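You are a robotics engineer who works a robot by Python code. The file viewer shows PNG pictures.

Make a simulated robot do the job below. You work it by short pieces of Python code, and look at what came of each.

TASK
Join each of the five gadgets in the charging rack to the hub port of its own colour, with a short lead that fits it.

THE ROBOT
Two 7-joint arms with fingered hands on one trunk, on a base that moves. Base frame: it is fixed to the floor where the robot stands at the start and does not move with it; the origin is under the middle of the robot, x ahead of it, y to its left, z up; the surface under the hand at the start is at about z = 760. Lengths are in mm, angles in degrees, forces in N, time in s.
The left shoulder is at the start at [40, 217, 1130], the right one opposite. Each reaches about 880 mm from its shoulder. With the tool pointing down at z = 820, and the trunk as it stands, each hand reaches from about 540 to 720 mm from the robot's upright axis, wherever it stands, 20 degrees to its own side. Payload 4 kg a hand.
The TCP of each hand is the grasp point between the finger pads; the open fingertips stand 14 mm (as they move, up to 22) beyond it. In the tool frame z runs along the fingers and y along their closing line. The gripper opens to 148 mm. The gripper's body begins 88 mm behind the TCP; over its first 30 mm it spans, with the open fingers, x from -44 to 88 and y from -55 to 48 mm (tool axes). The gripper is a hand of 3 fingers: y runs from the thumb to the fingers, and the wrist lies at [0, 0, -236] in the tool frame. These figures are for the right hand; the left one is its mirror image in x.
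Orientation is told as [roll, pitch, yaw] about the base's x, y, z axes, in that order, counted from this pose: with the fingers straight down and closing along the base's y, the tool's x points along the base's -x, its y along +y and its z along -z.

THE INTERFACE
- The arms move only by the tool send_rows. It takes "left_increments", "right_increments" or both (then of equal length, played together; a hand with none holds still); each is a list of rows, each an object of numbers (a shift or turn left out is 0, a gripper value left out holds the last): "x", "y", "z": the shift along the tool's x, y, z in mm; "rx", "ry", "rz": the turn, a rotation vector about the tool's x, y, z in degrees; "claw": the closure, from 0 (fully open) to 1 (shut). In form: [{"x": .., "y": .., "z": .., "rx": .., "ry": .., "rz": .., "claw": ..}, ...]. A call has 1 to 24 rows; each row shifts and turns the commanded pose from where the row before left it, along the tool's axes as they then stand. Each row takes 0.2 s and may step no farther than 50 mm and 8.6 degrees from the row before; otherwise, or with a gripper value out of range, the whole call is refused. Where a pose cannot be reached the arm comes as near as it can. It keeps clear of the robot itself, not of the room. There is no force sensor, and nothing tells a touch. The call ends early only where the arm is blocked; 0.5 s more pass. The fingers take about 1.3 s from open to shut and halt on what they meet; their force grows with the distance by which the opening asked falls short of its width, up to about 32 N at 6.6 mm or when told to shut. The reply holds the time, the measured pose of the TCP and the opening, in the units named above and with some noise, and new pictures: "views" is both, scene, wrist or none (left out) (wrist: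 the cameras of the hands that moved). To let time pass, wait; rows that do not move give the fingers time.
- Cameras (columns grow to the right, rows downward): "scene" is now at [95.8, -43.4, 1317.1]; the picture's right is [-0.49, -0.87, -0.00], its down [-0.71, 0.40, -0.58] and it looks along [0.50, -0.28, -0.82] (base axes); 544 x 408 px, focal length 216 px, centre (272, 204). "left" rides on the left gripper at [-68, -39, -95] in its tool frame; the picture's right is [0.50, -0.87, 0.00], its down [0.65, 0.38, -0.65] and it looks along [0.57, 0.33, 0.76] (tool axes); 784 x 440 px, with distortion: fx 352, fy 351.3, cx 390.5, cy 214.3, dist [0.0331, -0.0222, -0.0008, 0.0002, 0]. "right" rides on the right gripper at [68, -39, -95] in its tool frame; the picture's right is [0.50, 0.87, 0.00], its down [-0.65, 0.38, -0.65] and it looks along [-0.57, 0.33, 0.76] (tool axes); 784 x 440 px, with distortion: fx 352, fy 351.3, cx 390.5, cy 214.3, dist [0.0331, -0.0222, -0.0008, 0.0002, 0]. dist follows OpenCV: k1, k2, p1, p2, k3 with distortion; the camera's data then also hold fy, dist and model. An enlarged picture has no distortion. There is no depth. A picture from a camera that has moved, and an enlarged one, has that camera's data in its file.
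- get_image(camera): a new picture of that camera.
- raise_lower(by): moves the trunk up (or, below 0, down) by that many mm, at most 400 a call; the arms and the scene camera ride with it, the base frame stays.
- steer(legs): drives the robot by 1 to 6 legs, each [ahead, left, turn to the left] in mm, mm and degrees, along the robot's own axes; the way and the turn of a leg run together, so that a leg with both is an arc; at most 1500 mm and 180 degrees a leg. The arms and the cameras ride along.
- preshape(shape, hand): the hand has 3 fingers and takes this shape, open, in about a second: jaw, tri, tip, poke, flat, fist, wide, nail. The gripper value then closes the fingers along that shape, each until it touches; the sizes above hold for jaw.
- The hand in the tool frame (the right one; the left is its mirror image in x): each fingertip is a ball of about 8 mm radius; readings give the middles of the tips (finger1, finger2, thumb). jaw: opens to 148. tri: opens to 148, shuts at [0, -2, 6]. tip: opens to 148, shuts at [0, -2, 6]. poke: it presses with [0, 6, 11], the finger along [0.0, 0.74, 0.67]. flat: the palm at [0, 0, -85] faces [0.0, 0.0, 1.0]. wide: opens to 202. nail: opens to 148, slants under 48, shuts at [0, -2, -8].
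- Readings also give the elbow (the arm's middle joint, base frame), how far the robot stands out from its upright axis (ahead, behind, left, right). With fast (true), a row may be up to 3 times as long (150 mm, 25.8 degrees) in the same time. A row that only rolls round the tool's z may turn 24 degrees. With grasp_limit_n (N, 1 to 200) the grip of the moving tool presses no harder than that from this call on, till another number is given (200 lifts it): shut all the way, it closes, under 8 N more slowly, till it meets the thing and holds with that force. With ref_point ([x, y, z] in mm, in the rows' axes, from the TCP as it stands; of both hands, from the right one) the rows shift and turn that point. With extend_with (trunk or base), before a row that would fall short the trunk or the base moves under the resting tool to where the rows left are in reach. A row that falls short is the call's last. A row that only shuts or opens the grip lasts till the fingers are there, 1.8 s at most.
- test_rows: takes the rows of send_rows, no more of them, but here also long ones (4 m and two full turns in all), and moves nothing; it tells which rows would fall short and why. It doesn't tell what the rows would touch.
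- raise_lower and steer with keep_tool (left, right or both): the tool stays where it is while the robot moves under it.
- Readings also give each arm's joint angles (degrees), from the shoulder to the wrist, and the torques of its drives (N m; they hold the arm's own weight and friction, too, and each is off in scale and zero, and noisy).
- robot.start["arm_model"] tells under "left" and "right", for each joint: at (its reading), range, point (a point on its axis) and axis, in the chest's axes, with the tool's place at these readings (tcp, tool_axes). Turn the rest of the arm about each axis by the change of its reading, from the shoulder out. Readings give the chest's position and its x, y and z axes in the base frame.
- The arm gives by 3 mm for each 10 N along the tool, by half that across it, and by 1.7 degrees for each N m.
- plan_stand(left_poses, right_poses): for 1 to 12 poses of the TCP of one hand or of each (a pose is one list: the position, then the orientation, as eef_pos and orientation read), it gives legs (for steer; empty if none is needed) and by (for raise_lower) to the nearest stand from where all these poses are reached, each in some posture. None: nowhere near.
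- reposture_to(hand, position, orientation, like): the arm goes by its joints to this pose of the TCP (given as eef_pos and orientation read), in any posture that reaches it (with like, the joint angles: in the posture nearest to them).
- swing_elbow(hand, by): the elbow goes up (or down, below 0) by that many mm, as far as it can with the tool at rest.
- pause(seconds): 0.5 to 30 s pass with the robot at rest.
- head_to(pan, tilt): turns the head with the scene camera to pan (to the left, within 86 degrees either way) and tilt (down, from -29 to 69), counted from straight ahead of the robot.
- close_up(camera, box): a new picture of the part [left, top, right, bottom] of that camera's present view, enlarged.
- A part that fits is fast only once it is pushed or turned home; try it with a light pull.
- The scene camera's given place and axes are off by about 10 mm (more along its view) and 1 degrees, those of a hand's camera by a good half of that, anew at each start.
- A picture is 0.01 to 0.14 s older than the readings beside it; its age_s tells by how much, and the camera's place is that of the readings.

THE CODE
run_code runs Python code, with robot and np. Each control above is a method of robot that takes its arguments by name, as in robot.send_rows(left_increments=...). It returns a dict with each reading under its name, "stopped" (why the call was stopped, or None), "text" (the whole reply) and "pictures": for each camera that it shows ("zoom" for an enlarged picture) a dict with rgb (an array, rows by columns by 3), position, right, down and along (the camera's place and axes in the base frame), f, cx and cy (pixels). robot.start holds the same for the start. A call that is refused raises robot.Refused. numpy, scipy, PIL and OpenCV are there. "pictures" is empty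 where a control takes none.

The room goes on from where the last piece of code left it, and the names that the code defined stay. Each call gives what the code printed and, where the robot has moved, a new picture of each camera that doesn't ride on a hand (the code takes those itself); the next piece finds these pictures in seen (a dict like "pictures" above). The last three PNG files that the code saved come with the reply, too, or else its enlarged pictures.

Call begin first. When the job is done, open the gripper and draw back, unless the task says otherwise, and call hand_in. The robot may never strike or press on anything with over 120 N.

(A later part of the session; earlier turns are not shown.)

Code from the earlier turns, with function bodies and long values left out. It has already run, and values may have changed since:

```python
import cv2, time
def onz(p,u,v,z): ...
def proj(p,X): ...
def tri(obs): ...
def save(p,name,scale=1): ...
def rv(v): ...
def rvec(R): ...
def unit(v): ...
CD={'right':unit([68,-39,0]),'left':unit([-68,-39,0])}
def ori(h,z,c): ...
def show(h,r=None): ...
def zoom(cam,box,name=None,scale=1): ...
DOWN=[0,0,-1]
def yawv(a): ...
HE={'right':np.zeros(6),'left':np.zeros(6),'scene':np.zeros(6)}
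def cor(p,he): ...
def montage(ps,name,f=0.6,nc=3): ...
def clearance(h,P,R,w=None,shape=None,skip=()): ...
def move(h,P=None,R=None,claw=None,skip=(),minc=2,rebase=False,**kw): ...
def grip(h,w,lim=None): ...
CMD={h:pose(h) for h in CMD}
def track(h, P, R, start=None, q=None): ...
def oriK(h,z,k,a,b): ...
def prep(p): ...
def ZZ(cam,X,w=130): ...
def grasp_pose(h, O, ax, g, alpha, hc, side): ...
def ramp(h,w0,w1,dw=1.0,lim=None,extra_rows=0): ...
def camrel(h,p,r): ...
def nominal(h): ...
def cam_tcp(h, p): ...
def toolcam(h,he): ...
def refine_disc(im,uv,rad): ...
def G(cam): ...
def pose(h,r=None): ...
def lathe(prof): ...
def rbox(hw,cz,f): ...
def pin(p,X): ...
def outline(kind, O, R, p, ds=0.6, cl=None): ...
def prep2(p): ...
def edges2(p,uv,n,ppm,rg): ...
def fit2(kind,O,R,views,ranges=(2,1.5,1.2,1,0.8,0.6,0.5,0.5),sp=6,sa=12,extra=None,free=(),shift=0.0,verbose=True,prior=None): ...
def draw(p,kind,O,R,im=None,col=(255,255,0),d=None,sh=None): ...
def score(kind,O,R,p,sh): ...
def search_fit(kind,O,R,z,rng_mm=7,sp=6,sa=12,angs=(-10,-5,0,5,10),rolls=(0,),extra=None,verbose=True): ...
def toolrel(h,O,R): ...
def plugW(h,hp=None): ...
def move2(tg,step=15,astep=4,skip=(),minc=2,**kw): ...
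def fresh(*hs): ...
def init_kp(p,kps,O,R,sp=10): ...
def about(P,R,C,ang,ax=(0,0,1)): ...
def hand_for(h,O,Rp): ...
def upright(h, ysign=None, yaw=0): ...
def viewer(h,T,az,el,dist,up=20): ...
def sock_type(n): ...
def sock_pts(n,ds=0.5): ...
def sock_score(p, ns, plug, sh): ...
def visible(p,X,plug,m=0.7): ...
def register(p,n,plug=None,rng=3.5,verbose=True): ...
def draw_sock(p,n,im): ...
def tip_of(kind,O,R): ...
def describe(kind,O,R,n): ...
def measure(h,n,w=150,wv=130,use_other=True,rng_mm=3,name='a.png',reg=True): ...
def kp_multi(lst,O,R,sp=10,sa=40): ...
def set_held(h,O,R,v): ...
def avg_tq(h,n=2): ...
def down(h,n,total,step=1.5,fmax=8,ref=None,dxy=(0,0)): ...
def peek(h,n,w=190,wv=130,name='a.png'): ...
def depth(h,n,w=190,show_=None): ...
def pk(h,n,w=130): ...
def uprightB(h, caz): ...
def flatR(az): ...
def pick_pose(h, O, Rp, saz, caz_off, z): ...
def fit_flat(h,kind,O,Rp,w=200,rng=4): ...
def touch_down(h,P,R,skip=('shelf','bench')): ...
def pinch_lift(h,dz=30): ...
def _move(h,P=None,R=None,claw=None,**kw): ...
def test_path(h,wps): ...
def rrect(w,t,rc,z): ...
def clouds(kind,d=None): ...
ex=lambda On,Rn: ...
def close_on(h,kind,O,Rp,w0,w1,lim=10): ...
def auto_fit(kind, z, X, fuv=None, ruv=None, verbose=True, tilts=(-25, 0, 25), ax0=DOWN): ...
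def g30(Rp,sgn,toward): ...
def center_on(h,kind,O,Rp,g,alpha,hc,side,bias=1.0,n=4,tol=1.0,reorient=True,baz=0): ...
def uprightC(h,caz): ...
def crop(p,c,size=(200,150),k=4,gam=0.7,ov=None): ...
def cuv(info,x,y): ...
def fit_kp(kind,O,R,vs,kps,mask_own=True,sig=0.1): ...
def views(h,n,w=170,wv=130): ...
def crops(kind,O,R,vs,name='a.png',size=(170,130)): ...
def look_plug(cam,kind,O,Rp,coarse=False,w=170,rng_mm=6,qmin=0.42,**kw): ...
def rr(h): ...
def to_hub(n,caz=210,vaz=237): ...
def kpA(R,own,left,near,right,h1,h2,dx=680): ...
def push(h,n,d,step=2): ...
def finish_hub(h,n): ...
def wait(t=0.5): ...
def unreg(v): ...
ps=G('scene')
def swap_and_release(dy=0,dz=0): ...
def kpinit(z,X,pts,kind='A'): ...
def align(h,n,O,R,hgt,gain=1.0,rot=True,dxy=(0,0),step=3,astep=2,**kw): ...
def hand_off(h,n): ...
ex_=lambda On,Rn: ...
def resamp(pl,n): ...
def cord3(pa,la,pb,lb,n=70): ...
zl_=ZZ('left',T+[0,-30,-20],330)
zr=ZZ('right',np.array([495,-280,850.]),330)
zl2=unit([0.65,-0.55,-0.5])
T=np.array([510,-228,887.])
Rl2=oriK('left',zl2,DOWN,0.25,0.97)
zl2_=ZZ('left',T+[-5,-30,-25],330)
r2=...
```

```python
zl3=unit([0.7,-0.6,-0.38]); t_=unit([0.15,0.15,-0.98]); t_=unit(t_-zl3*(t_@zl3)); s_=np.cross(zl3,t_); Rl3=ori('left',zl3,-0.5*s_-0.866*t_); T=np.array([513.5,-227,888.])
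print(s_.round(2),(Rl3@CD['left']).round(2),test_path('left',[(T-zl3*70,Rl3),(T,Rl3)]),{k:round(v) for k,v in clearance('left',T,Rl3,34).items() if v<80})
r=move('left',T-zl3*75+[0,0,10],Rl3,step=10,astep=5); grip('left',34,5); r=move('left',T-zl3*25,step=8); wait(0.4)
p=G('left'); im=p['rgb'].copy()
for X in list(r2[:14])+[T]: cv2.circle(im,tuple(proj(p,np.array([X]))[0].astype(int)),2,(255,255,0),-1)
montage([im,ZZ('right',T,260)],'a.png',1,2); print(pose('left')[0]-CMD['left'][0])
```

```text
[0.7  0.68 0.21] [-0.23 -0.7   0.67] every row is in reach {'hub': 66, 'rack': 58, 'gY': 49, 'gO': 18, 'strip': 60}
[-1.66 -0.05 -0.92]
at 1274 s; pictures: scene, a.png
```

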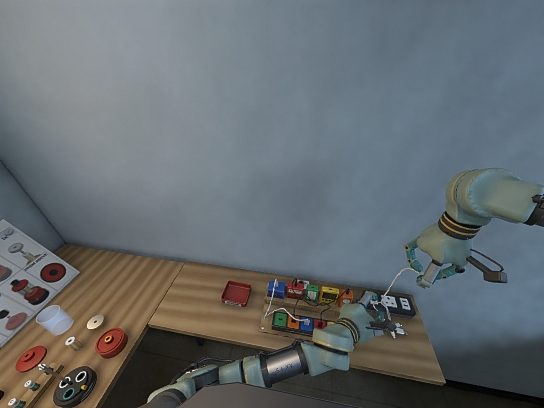

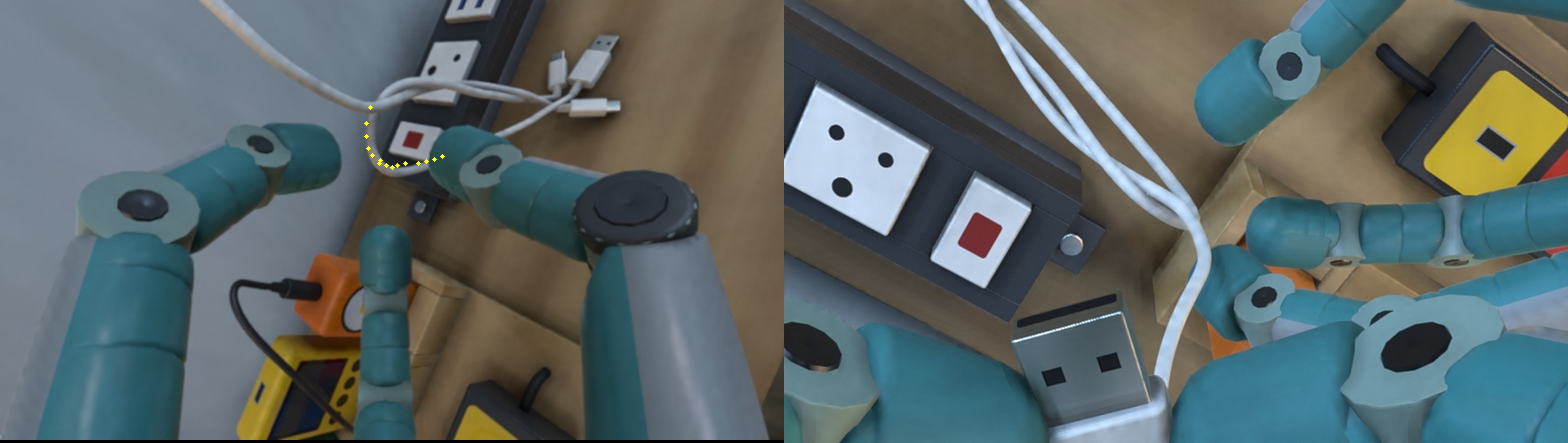

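```python
r=move('left',T-zl3*3+[0,0,0],step=5); wait(0.4)
montage([G('left'),ZZ('right',T,260)],'a.png',1,2)
```

```text
at 1276 s; pictures: scene, a.png
```

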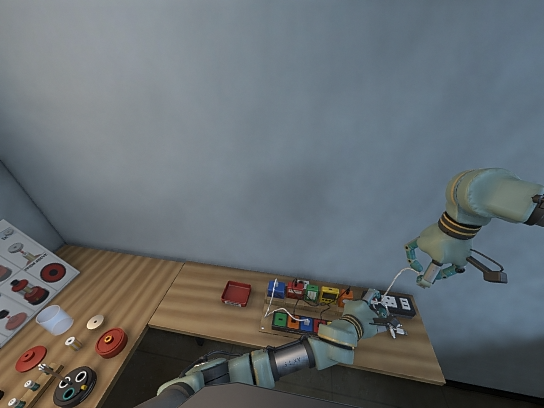

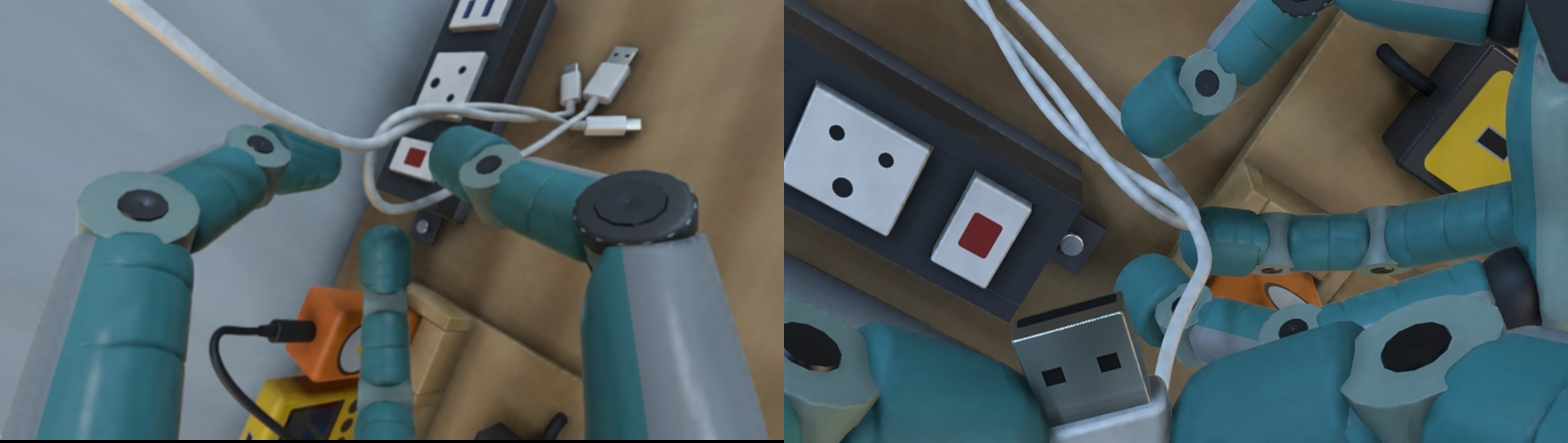

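```python
ramp('left',34,8,3); grip('left',0,5); wait(0.4); print(rr('left'))
montage([G('left'),ZZ('right',T,260)],'a.png',1,2)
```

```text
(0.0, [4.6, 7.2, 5.3], [6.6, 7.6, 6.6])
at 1282 s; pictures: scene, a.png
```

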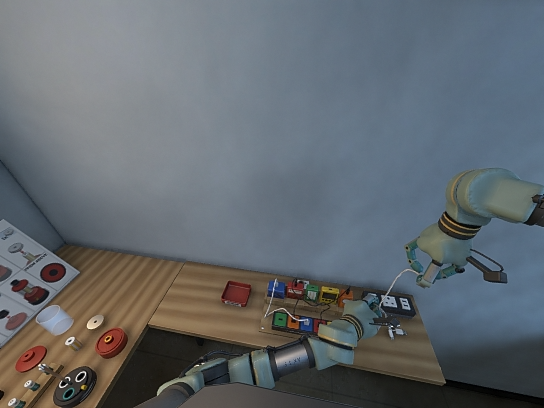

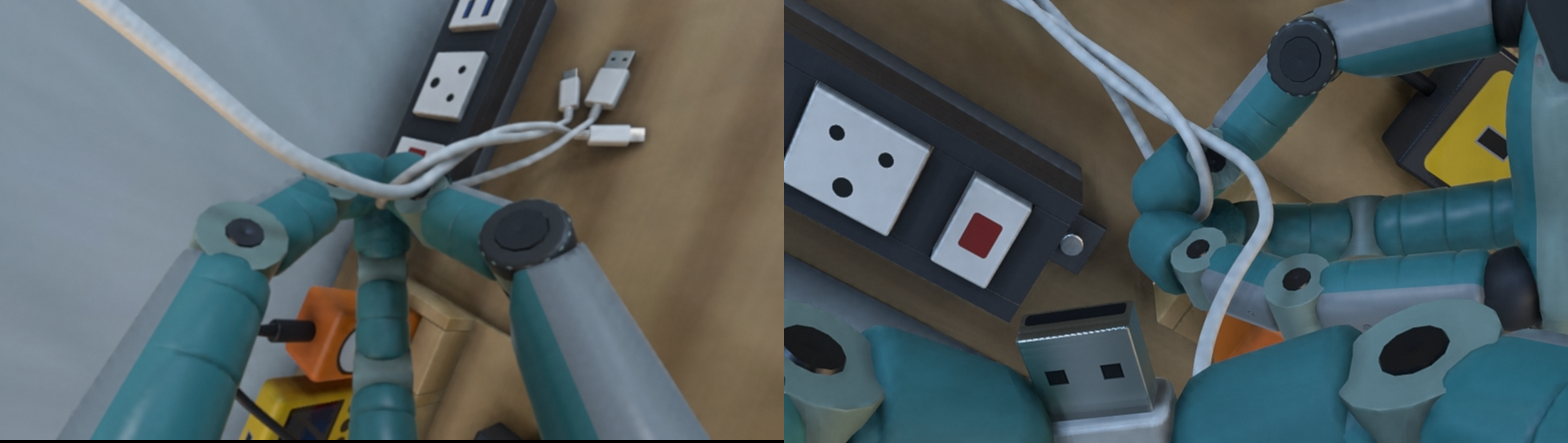

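```python
grip('left',0,10); ims=[]
print(test_path('right',[([470,-300,1150],CMD['right'][1]),([465,-310,1280],CMD['right'][1])]))
for P in ([472,-295,1120],[468,-305,1165]):
    r=move('right',P,step=6); ims+= [G('left'),zoom('scene',[330,240,490,360])]
montage(ims,'a.png',1,2); print(rr('right'),rr('left'))
```

```text
every row is in reach
(17.7, [16.5, 14.3, 17.3], [-9.3, -9.0, -8.7]) (0.0, [6.1, 8.6, 3.9], [7.2, 7.3, 7.4])
at 1288 s; pictures: scene, a.png
```

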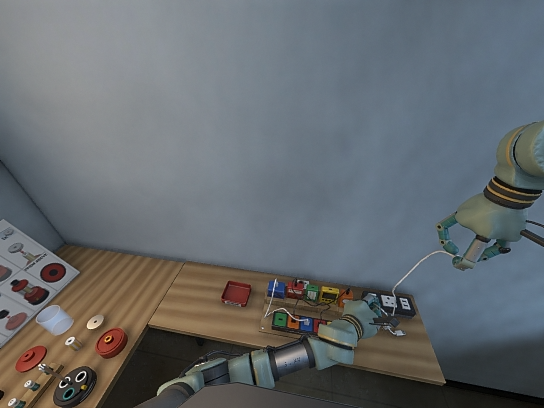

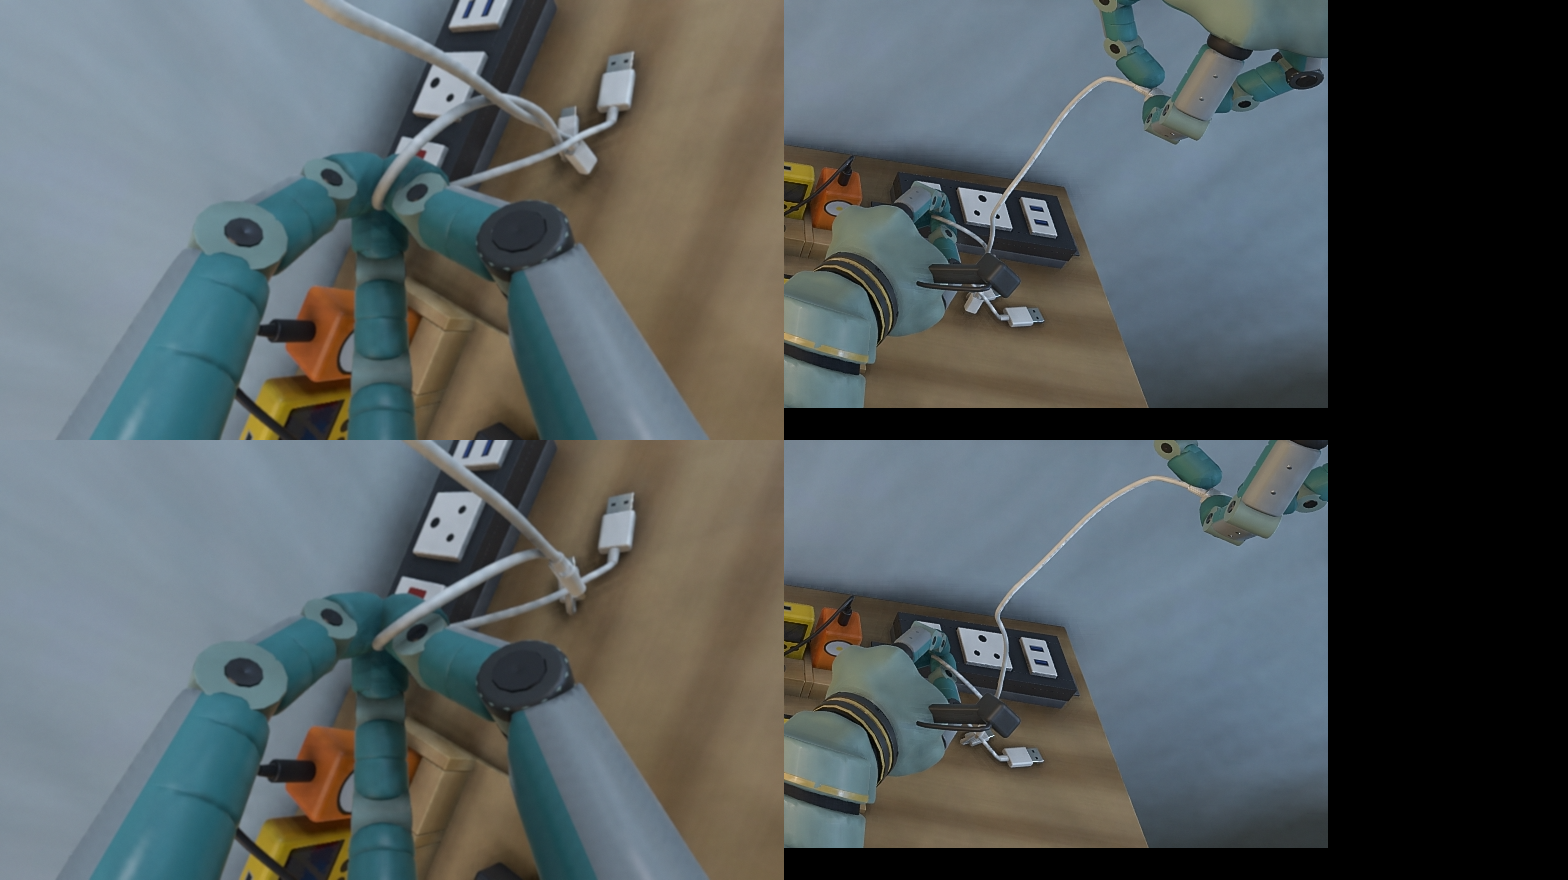

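```python
a=zoom('right',[290,110,500,280])
r=move('right',[462,-320,1235],step=6); wait(0.5); print(rr('right'))
montage([a,zoom('right',[290,110,500,280]),G('left'),zoom('scene',[330,220,520,362])],'a.png',1,2)
```

```text
(16.7, [16.2, 14.3, 15.4], [-8.7, -9.0, -9.2])
at 1291 s; pictures: scene, a.png
```

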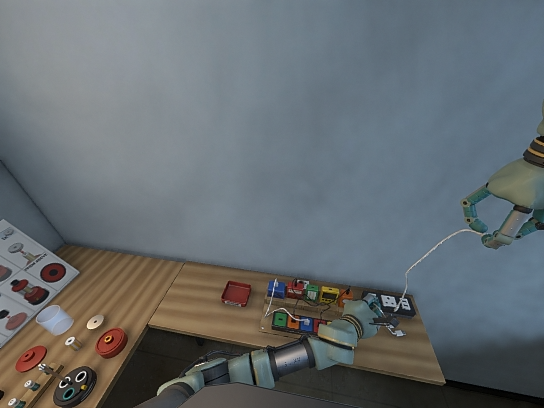

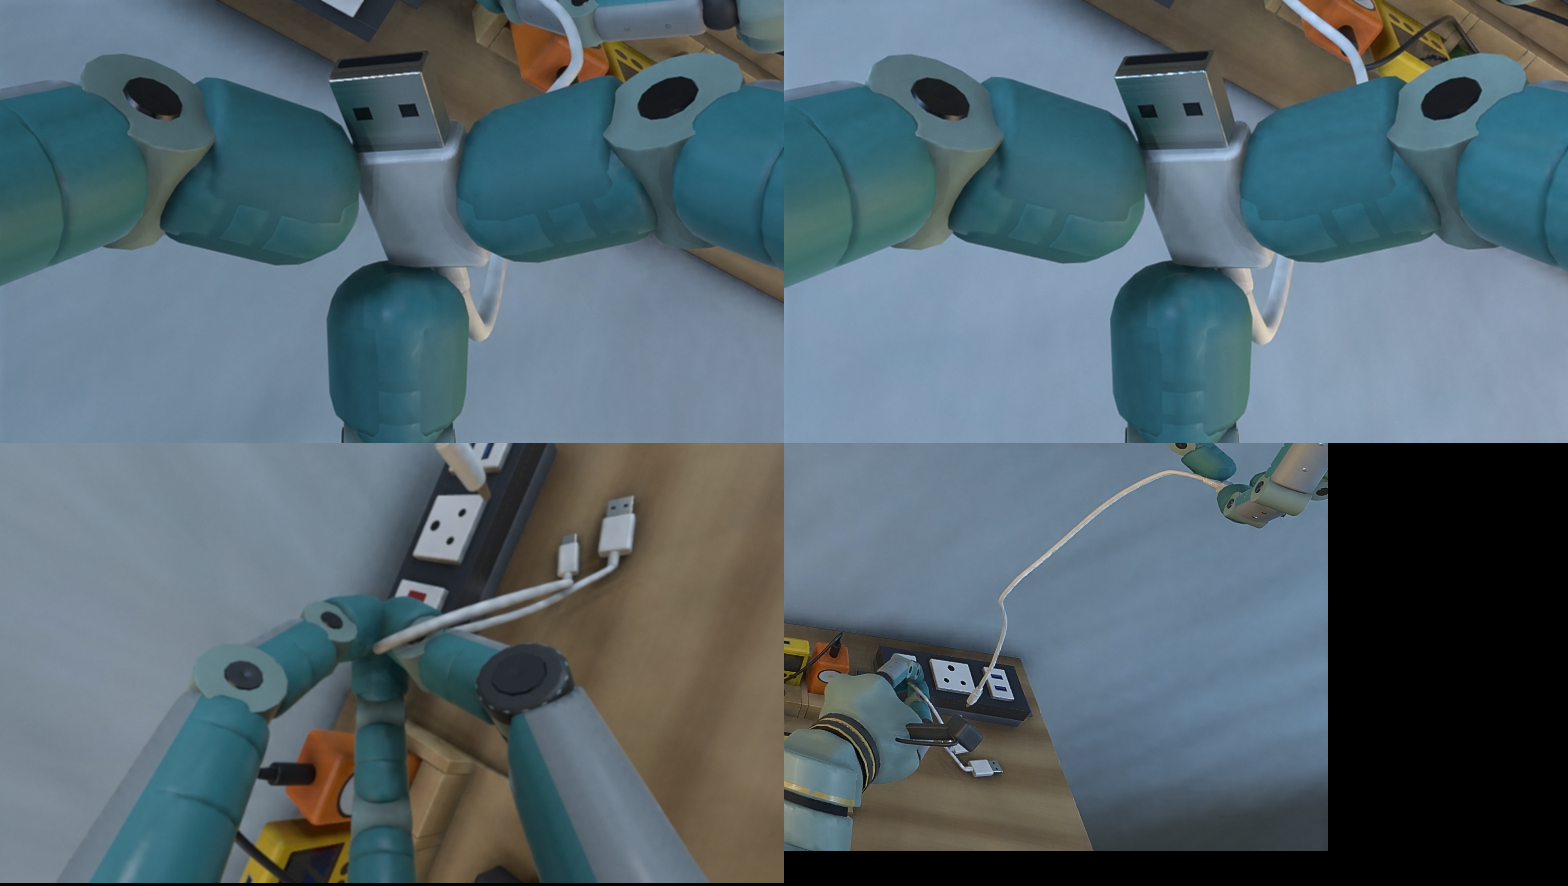

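```python
Rh_r=oriK('right',[0.3,0.95,0],DOWN,-0.966,0.26); print((Rh_r@CD['right']).round(2))
Wr=[([445,-370,1270],ori('right',[0,0.1,-1],yawv(180))),([435,-370,1290],ori('right',[0.15,0.45,-0.88],yawv(130))),([440,-350,1330],Rh_r)]
print(test_path('right',Wr)); st=CMD['right']; q=None
for P_,R_ in Wr:
    q,m=track('right',np.array(P_,float),R_,start=st,q=q); print(q,m,{k:round(v) for k,v in clearance('right',np.array(P_,float),R_).items() if v<60}); st=(np.array(P_,float),R_)
```

```text
[ 0.25 -0.08  0.97]
right hand would fall short: row 8, 9, 10, 11, 12, 13, 14 (row 8: joint 5 at its end (1 is at the shoulder); short by 4.0 mm and 8.0 degrees; another posture of the arm reaches the last pose; with extend_with the robot looks for a place from which the rows are in reach)
[ 128.   60. -108.   94.  159. -126.   19.] 5 {}
[ 135.   62. -118.   92.  161. -117.   24.] fail at 0.33 {}
[ 109.   74.  -80.   94.  161. -116.   61.] fail at 0.09 {}
at 1291 s; pictures: scene
```

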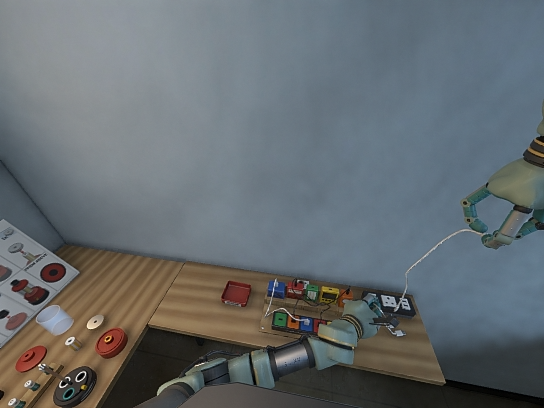

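```python
Rr_=ori('right',[0.05,0,-1],yawv(200)); print(test_path('right',[([450,-395,1265],Rr_)]))
r=move('right',[450,-395,1265],Rr_,step=10,astep=3); print(rr('right'))
Rl4=ori('left',[0.5,-0.45,-0.74],Rl3@CD['left'])
print(test_path('left',[([480,-225,960],Rl3),([450,-205,1120],Rl4),([440,220,1130],Rl4)]))
r=move('left',[480,-225,960],step=8); a=G('left'); b=zoom('scene',[300,240,480,375])
r=move('left',[455,-210,1120],Rl4,step=10); wait(0.3); montage([a,b,G('left'),zoom('scene',[300,200,520,365])],'a.png',1,2); print(rr('right'))
```

```text
every row is in reach
(16.7, [16.2, 14.3, 15.4], [-8.7, -9.0, -9.2])
every row is in reach
(16.7, [16.2, 14.3, 15.4], [-8.7, -9.0, -9.2])
at 1301 s; pictures: scene, a.png
```

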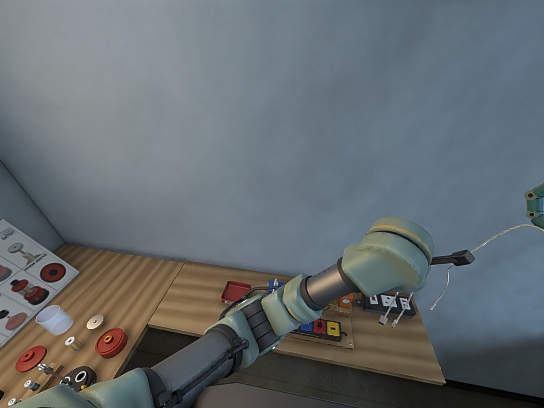

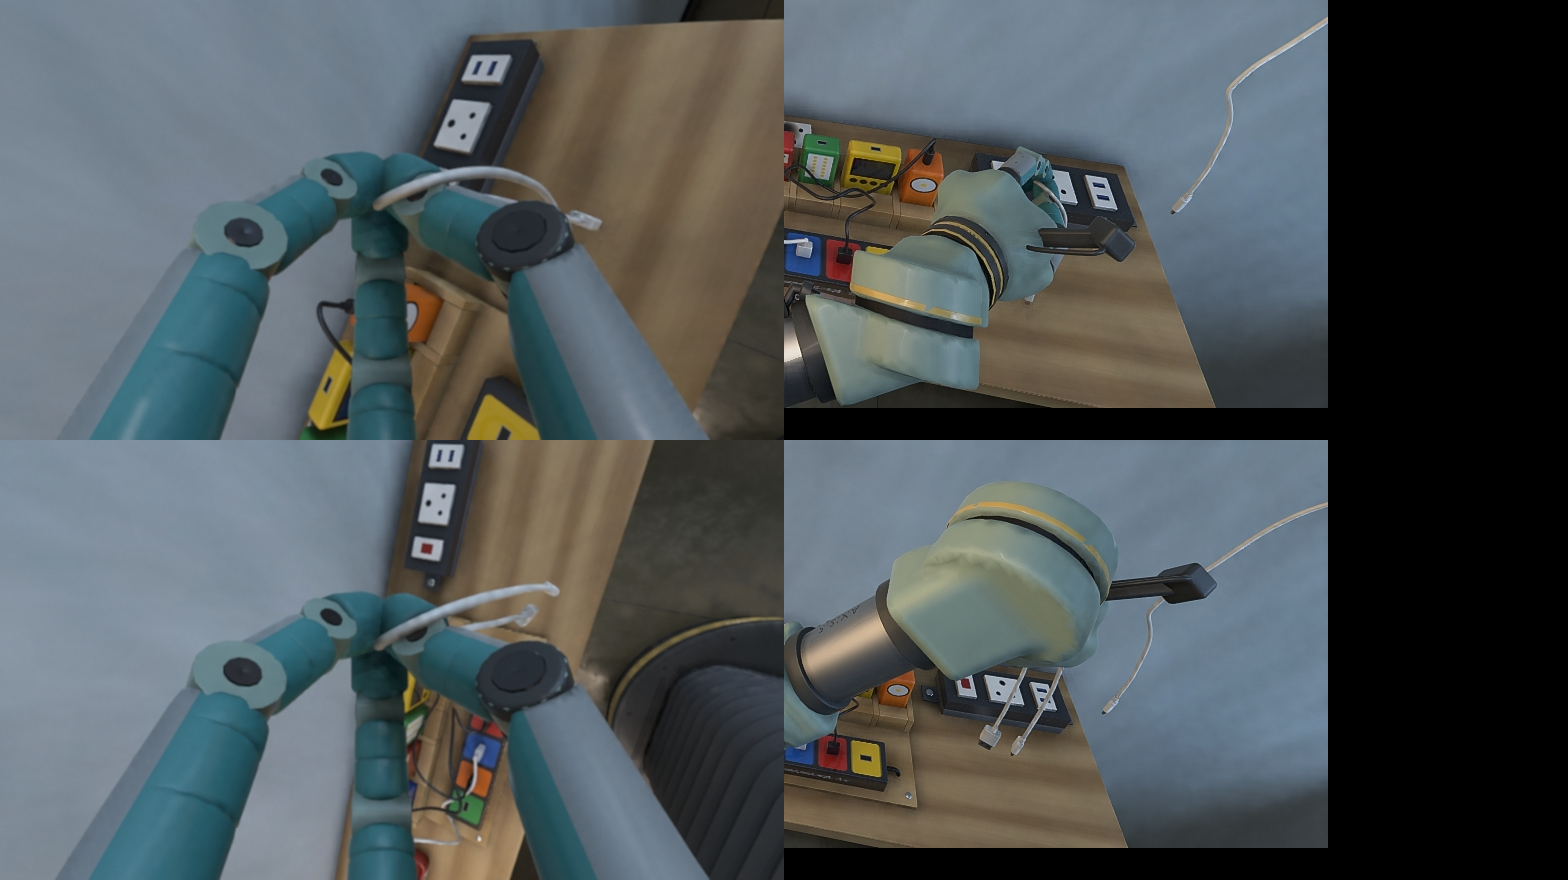

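```python
Rl5=ori('left',[0.3,-0.15,-0.94],yawv(255))
print(test_path('left',[([450,-190,1175],Rl4),([440,200,1175],Rl4),([440,380,1050],Rl5)]))
r=move('left',[450,-190,1175],step=12); r=move('left',[440,200,1175],step=14); r=move('left',[440,385,1010],Rl5,step=12,astep=3); wait(0.6); show('left')
pl=G('left'); ps=cor(zoom('scene',[110,220,270,340]),HE['scene']); montage([pl,ps],'a.png',1,2); print(rr('right'))
```

```text
left hand would fall short: row 2 (row 2: joint 7 at its end (1 is at the shoulder); short by 37.0 mm and 0.0 degrees; another posture of the arm reaches the last pose; with extend_with the robot looks for a place from which the rows are in reach)
Traceback (most recent call last):
  File "code200", line 3, in <module>
    r=move('left',[450,-190,1175],step=12); r=move('left',[440,200,1175],step=14); r=move('left',[440,385,1010],Rl5,step=12,astep=3); wait(0.6); show('left')
                                              ~~~~^^^^^^^^^^^^^^^^^^^^^^^^^^^^^^^
  File "code20", line 38, in move
    r=_move(h,P,R,claw,**kw)
  File "code74", line 7, in _move
    CMD[h]=(p_,R_); raise RuntimeError('fell short %.0f mm %.0f deg: '%(dp,da)+r['text'][:300])
                    ^^^^^^^^^^^^^^^^^^^^^^^^^^^^^^^^^^^^^^^^^^^^^^^^^^^^^^^^^^^^^^^^^^^^^^^^^^^
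RuntimeError: fell short 286 mm 0 deg: time_s: 1305.0
left_eef_pos: [409.4, -363.0, 1174.0]
left_orientation: [13.1, -40.3, -74.8]
left_gripper_width: 0.0
left_shape: jaw
left_fingertips: [[-5.1, 4.4, 6.7], [6.1, 6.0, 7.3], [0.2, -3.9, 7.4]]
left_joint angles: [74.6, 11.2, -64.3, 126.4, 92.2, -120.2, 173.4]
left_joint torques: [17.44, -2
at 1305 s; pictures: scene
```

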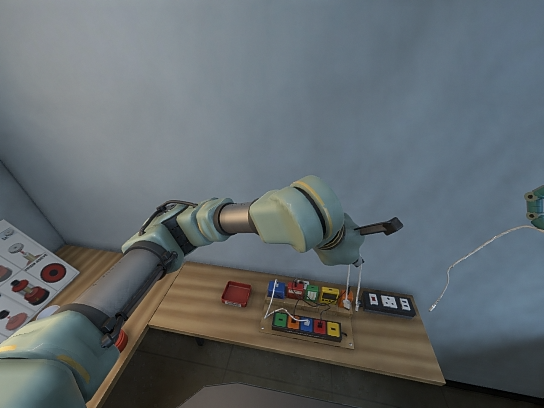

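```python
def safe(h,wps,**kw):
    t=test_path(h,wps)
    if 'every row' not in t: raise RuntimeError(t)
    for P_,R_ in wps: r=move(h,P_,R_,**kw)
    return r
fresh('left'); show('left')
Q=rv([0,0,-60]); Ra=ori('left',[0.15,-0.45,-0.88],Q@(CMD['left'][1]@CD['left'])); Rl5=ori('left',[0.15,-0.1,-0.98],yawv(200))
r=safe('left',[([440,-20,1178],Ra),([440,220,1160],Rl5),([445,385,1010],Rl5)],step=12,astep=4); wait(0.6); show('left')
pl=G('left'); ps=cor(zoom('scene',[110,220,270,340]),HE['scene']); montage([pl,ps],'a.png',1,2); print(rr('right'))
```

```text
left P [ 447.9  -85.6 1175.3] z [ 0.49 -0.45 -0.74] c [-0.09 -0.88  0.47] w 0.0 q [  75   11  -64  126   92 -120  173] stop None
left P [ 445.9  384.8 1006.3] z [ 0.16 -0.1  -0.98] c [-0.93 -0.35 -0.11] w 0.0 q [  33   60  -25  111  112 -121   34] stop None
(16.7, [16.2, 14.0, 15.4], [-8.7, -8.9, -9.2])
at 1321 s; pictures: scene, a.png
```

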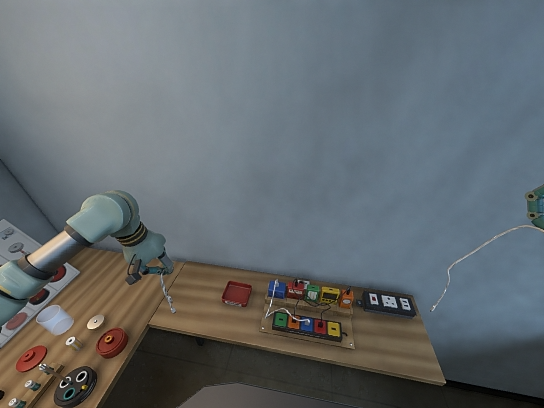

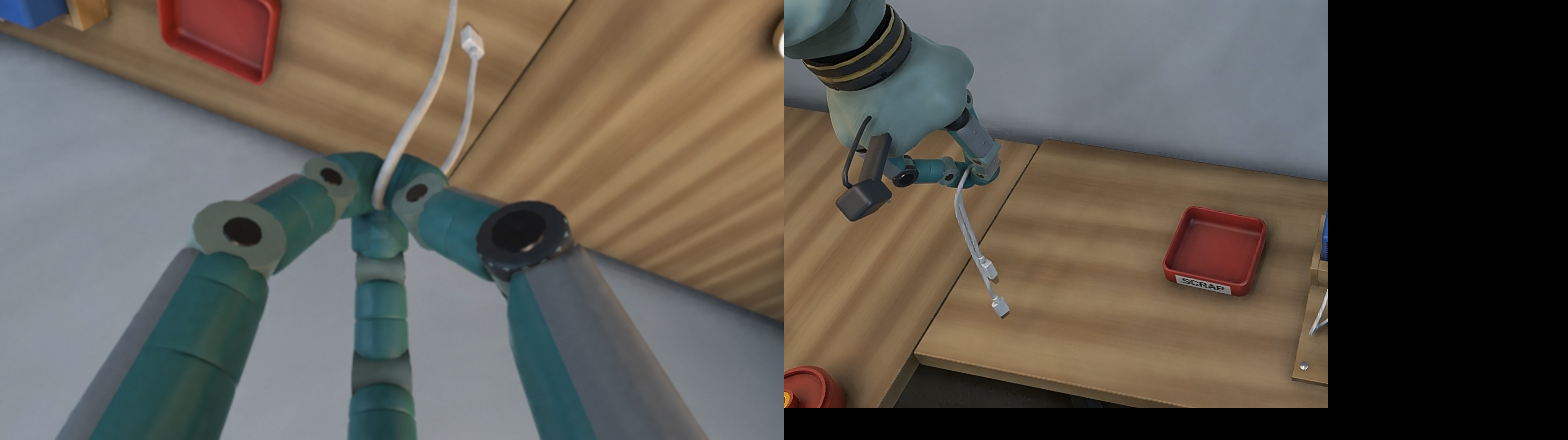

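```python
XA,e=tri([(pl,472,42),(ps,217,307)]); print(XA,e)
za=ZZ('left',XA,110); zs=cor(zoom('scene',[150,285,195,319]),HE['scene']); montage([za,zs],'a.png',1,2)
```

```text
[465.44 432.46 777.95] [3.96, 3.96]
at 1321 s; pictures: a.png
```

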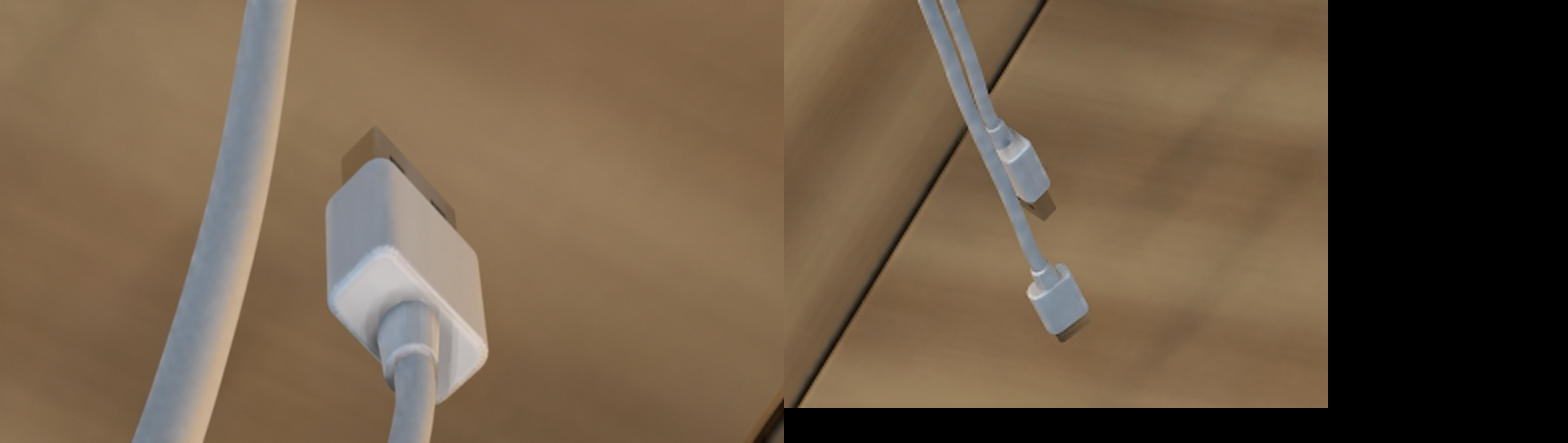

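```python
XA,e=tri([(za,400,262),(zs,240,168)]); print(XA,e)
OA,RA=auto_fit('A',za,XA,tilts=(-12,0,12)); print('normal az',np.degrees(np.arctan2(RA[1,1],RA[0,1]))); save(draw(za,'A',OA,RA),'a.png')
print([onz(zs,275,303,z_).round(0) for z_ in (810,830,850)])
```

```text
[440.42 411.28 879.07] [6.59, 6.59]
68 [446.1 421.2 837.2] [ 0.01 -0.   -1.  ] x az 68
47 [438.3 416.5 863.8] [ 0.13  0.12 -0.99] x az 67
45 [438.3 416.5 864. ] [ 0.13  0.12 -0.99] x az 67
44 [438.8 416.8 862.3] [ 0.12  0.11 -0.99] x az 67
fit [(88, 136)] O [447.38 422.04 832.62] axis [-0.02 -0.02 -1.  ] x [ 0.35  0.94 -0.03]
normal az -20.758568902979658
[array([446., 419., 810.]), array([437., 408., 830.]), array([428., 397., 850.])]
at 1321 s; pictures: a.png
```

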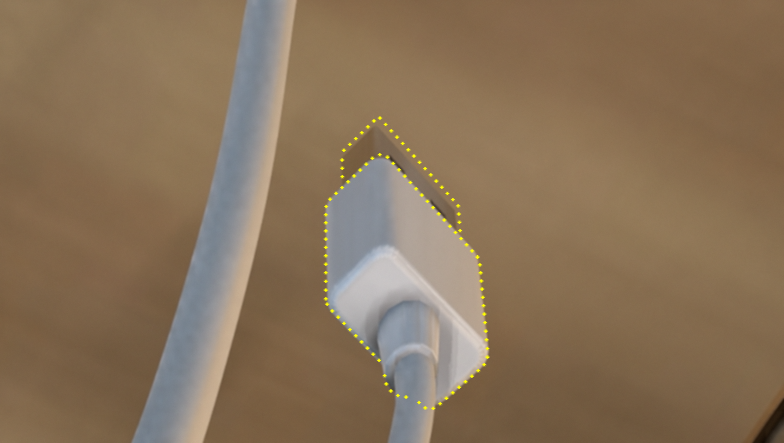

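```python
Pc,Rc=CMD['left']; R1_=rv([0,0,21])@Rc; R2_=ori('left',[0.36,0,-0.93],R1_@CD['left'])
wps=[([440,352,985],R1_),([440,352,950],R1_)]
for th in (15,30,45,60,75,88):
    f=th/88; wps.append(([440+162*np.sin(np.radians(th)),352,778+170*np.cos(np.radians(th))],R1_@rv(rvec(R1_.T@R2_)*f)))
print({k:round(v) for k,v in clearance('left',np.array(wps[-1][0]),R2_,30).items() if v<60})
r=safe('left',wps[:5],step=8,astep=3); a=G('left'); b=zoom('scene',[120,230,270,342])
r=safe('left',wps[5:],step=8,astep=3); wait(0.4); montage([a,b,G('left'),zoom('scene',[120,230,270,342])],'a.png',1,2)
```

```text
{'wall': 27, 'shelf': 0, 'tray': 22}
at 1335 s; pictures: scene, a.png
```

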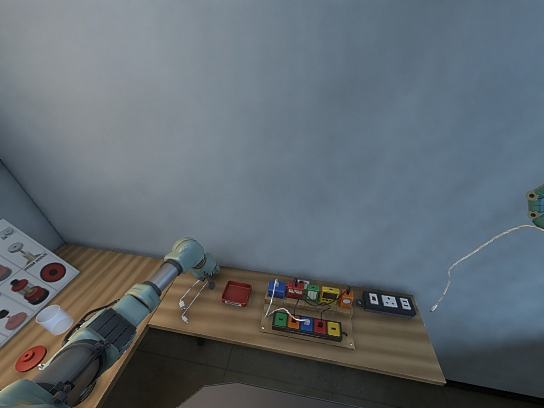

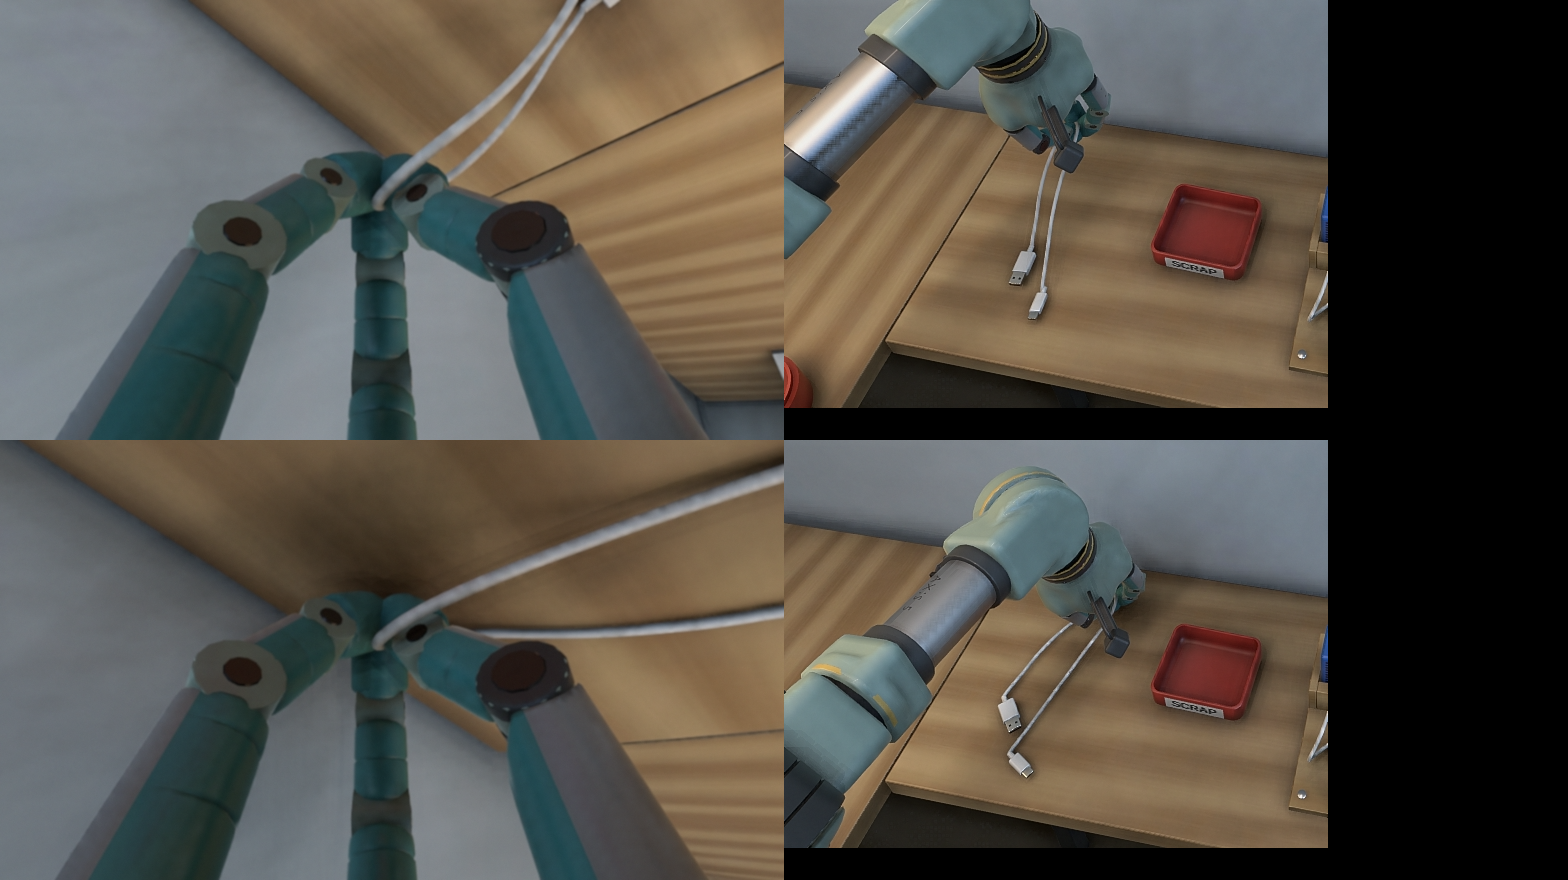

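```python
r=move('left',CMD['left'][0]+[0,0,5],step=5); ramp('left',2,30,3); wait(0.3); a=G('left')
r=move('left',CMD['left'][0]+[-14,3,8],step=5); r=move('left',CMD['left'][0]+[-25,5,45],step=6); b=G('left')
r=move('left',[470,340,960],ori('left',[0.1,-0.1,-1],yawv(180)),step=15,astep=4); wait(0.3)
montage([a,b,G('left'),zoom('scene',[120,230,270,342])],'a.png',1,2); print(rr('right'))
```

```text
(16.9, [16.2, 14.8, 15.4], [-8.7, -9.5, -9.2])
at 1345 s; pictures: scene, a.png
```

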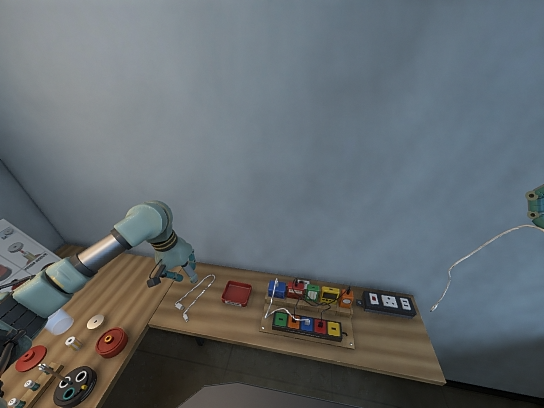

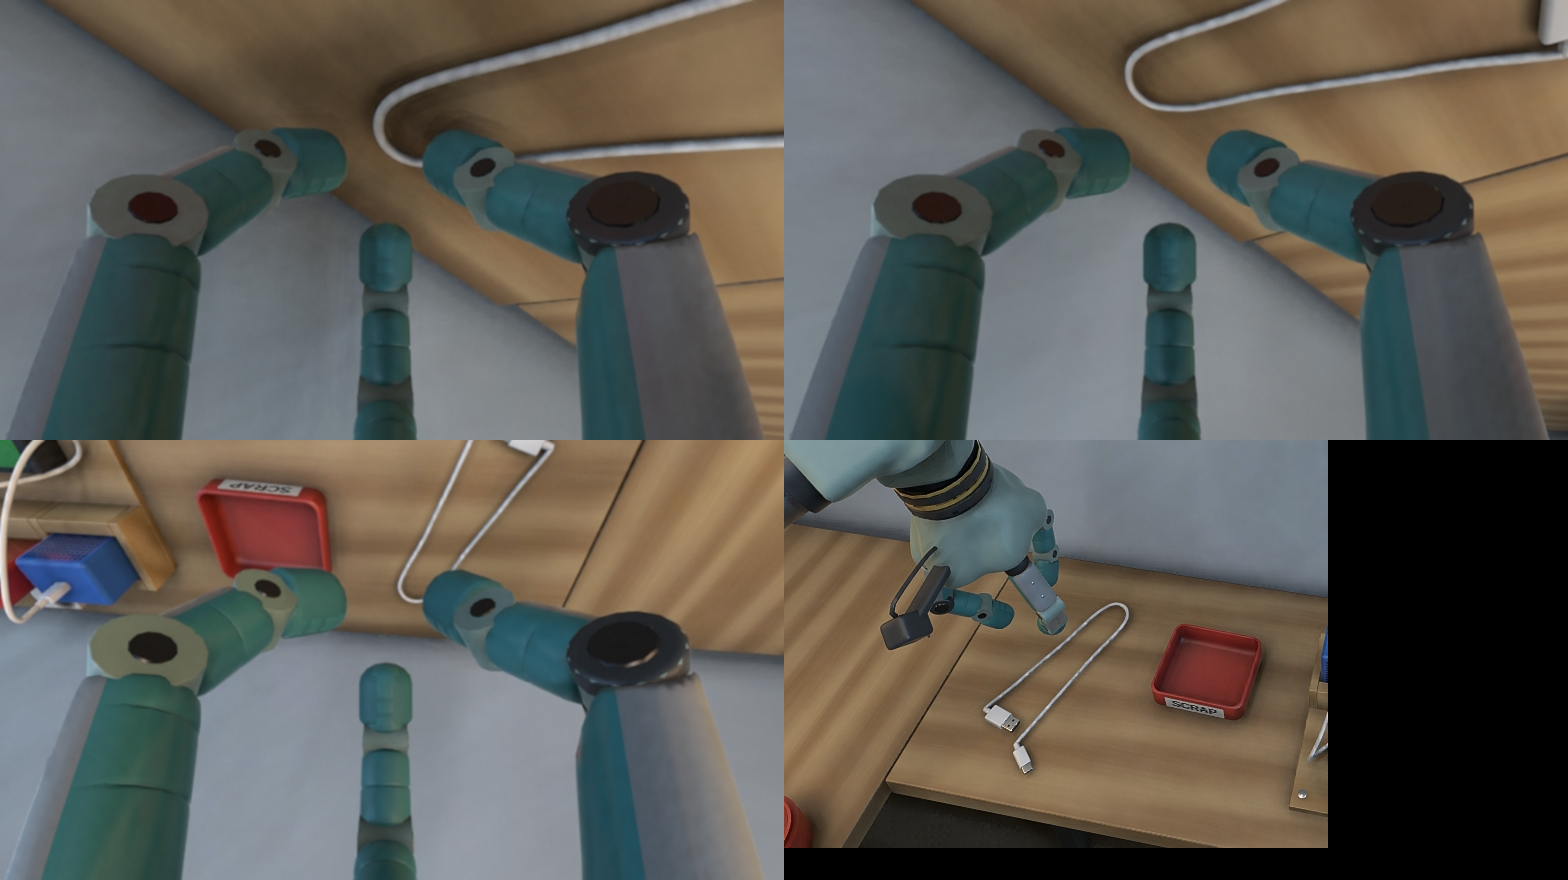

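```python
fresh('right'); show('right')
for Yh,zf in ((-230,[0.45,0.89,0]),(-230,[0.6,0.8,0]),(-200,[0.45,0.89,0])):
    Rh_r=oriK('right',zf,DOWN,-0.966,0.26)
    Wr=[([450,-280,1270],ori('right',[0.1,0.1,-1],yawv(170))),([450,-250,1290],ori('right',[0.3,0.45,-0.84],yawv(115))),([450,Yh,1330],Rh_r)]
    print(Yh,zf,test_path('right',Wr)); st=CMD['right']; q=None
    for P_,R_ in Wr:
        q,m=track('right',np.array(P_,float),R_,start=st,q=q); print(q,m); st=(np.array(P_,float),R_)
```

```text
right P [ 450.2 -394.1 1266. ] z [ 0.05  0.01 -1.  ] c [-0.94 -0.35 -0.05] w 16.9 q [ 125   62 -102   96  154 -131    2] stop None
-230 [0.45, 0.89, 0] every row is in reach
[ 128.   55. -105.  105.  150. -112.   36.] 11
[ 130.   66. -106.  113.  142.  -84.   72.] 13
[ 32.  79. -19. 120. 161. -38.  86.] 3
-230 [0.6, 0.8, 0] every row is in reach
[ 128.   55. -105.  105.  150. -112.   36.] 11
[ 130.   66. -106.  113.  142.  -84.   72.] 13
[ 39.  87. -32. 129. 161. -16.  75.] 3
-200 [0.45, 0.89, 0] every row is in reach
[ 128.   55. -105.  105.  150. -112.   36.] 11
[ 130.   66. -106.  113.  142.  -84.   72.] 13
[ 52.  80. -42. 124. 161. -29.  81.] 3
at 1345 s; pictures: scene
```

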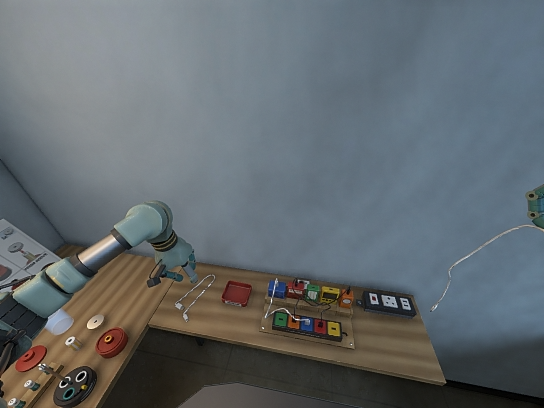

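```python
Rh_r=oriK('right',[0.45,0.89,0],DOWN,-0.966,0.26)
Wr=[([450,-280,1270],ori('right',[0.1,0.1,-1],yawv(170))),([450,-250,1290],ori('right',[0.3,0.45,-0.84],yawv(115))),([450,-220,1335],Rh_r)]
r=safe('right',Wr,step=10,astep=3); show('right'); print(rr('right'))
Pq,Rq=grasp_pose('left',[455,-220,955],DOWN,[0,-1,0],28,12,1)
r=safe('left',[([450,100,1080],Rq),(Pq+[0,90,50],Rq)],claw=1-65/148,step=20,astep=5); grip('left',65,200); wait(1); show('left')
pl=G('left'); ps=cor(zoom('scene',[330,240,460,338]),HE['scene']); montage([pl,ps,G('right')],'a.png',1,2)
```

```text
right P [ 450.7 -221.  1335.4] z [0.46 0.89 0.  ] c [ 0.22 -0.12  0.97] w 16.6 q [ 51  82 -40 122 166 -32  79] stop None
(16.6, [15.8, 13.8, 16.3], [-8.6, -9.3, -9.0])
left P [ 454.4 -129.2 1021. ] z [ 0.01 -0.47 -0.88] c [-0.86  0.44 -0.24] w 64.7 q [  53    2  -53   96   98 -117   21] stop None
at 1369 s; pictures: scene, a.png
```

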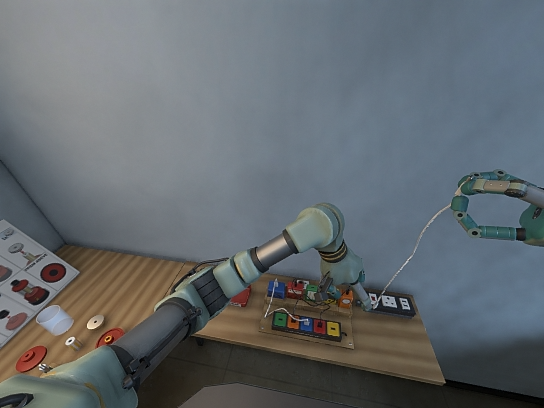

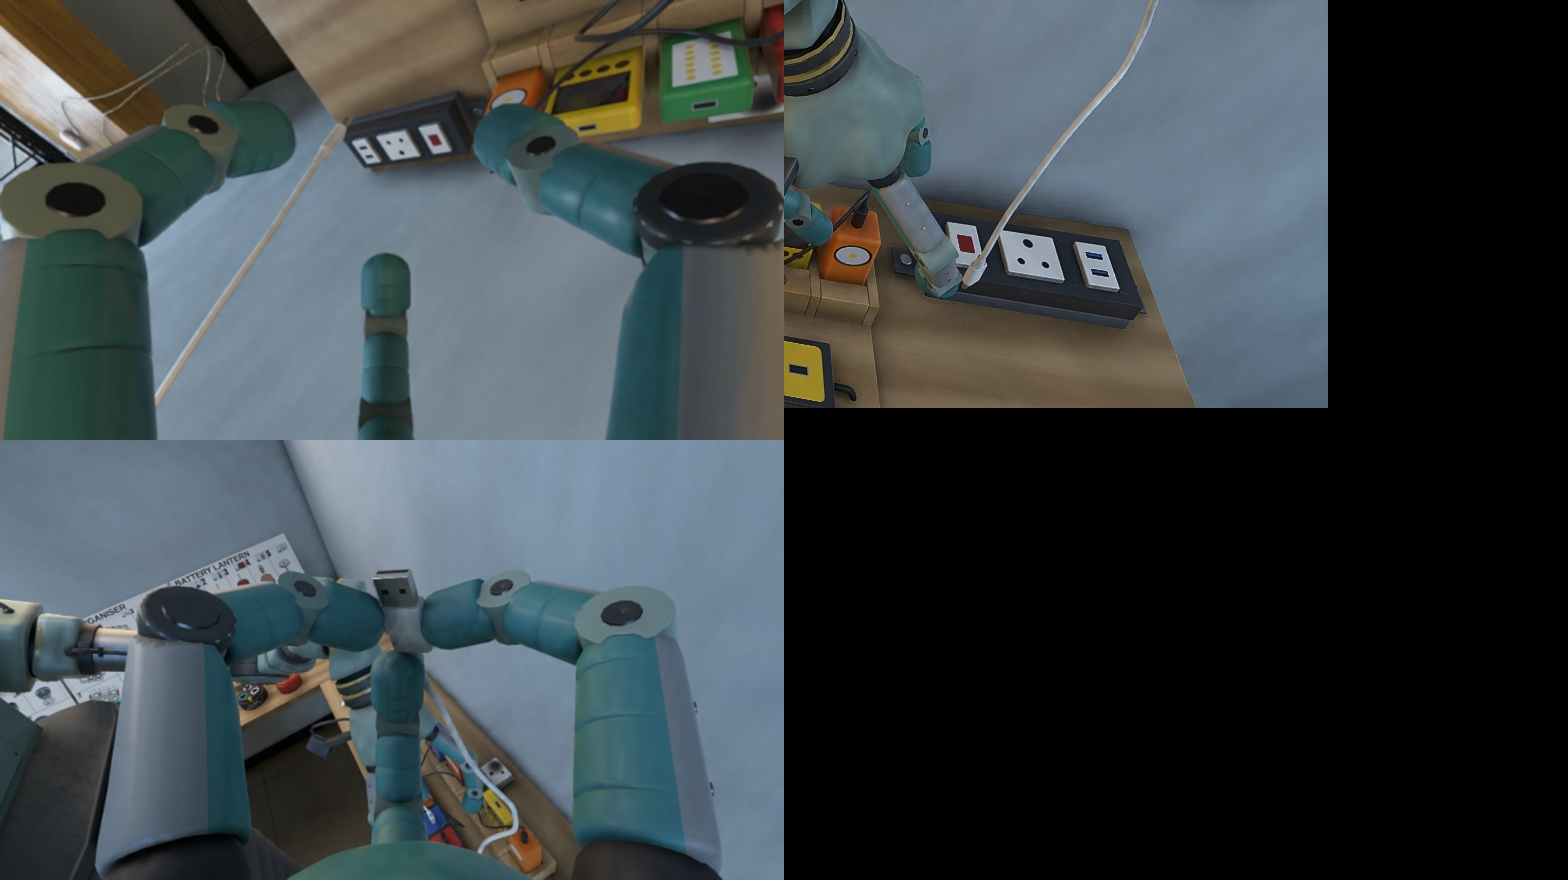

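```python
X,e=tri([(pl,334,139),(ps,192,268)]); print(X,e)
r=move('left',X+[-12,55,45],step=10); wait(0.6); pl2=G('left'); z=ZZ('left',X,170); montage([pl2,z],'a.png',1,2)
```

```text
[ 465.15 -195.93  977.03] [11.17, 11.17]
at 1370 s; pictures: scene, a.png
```

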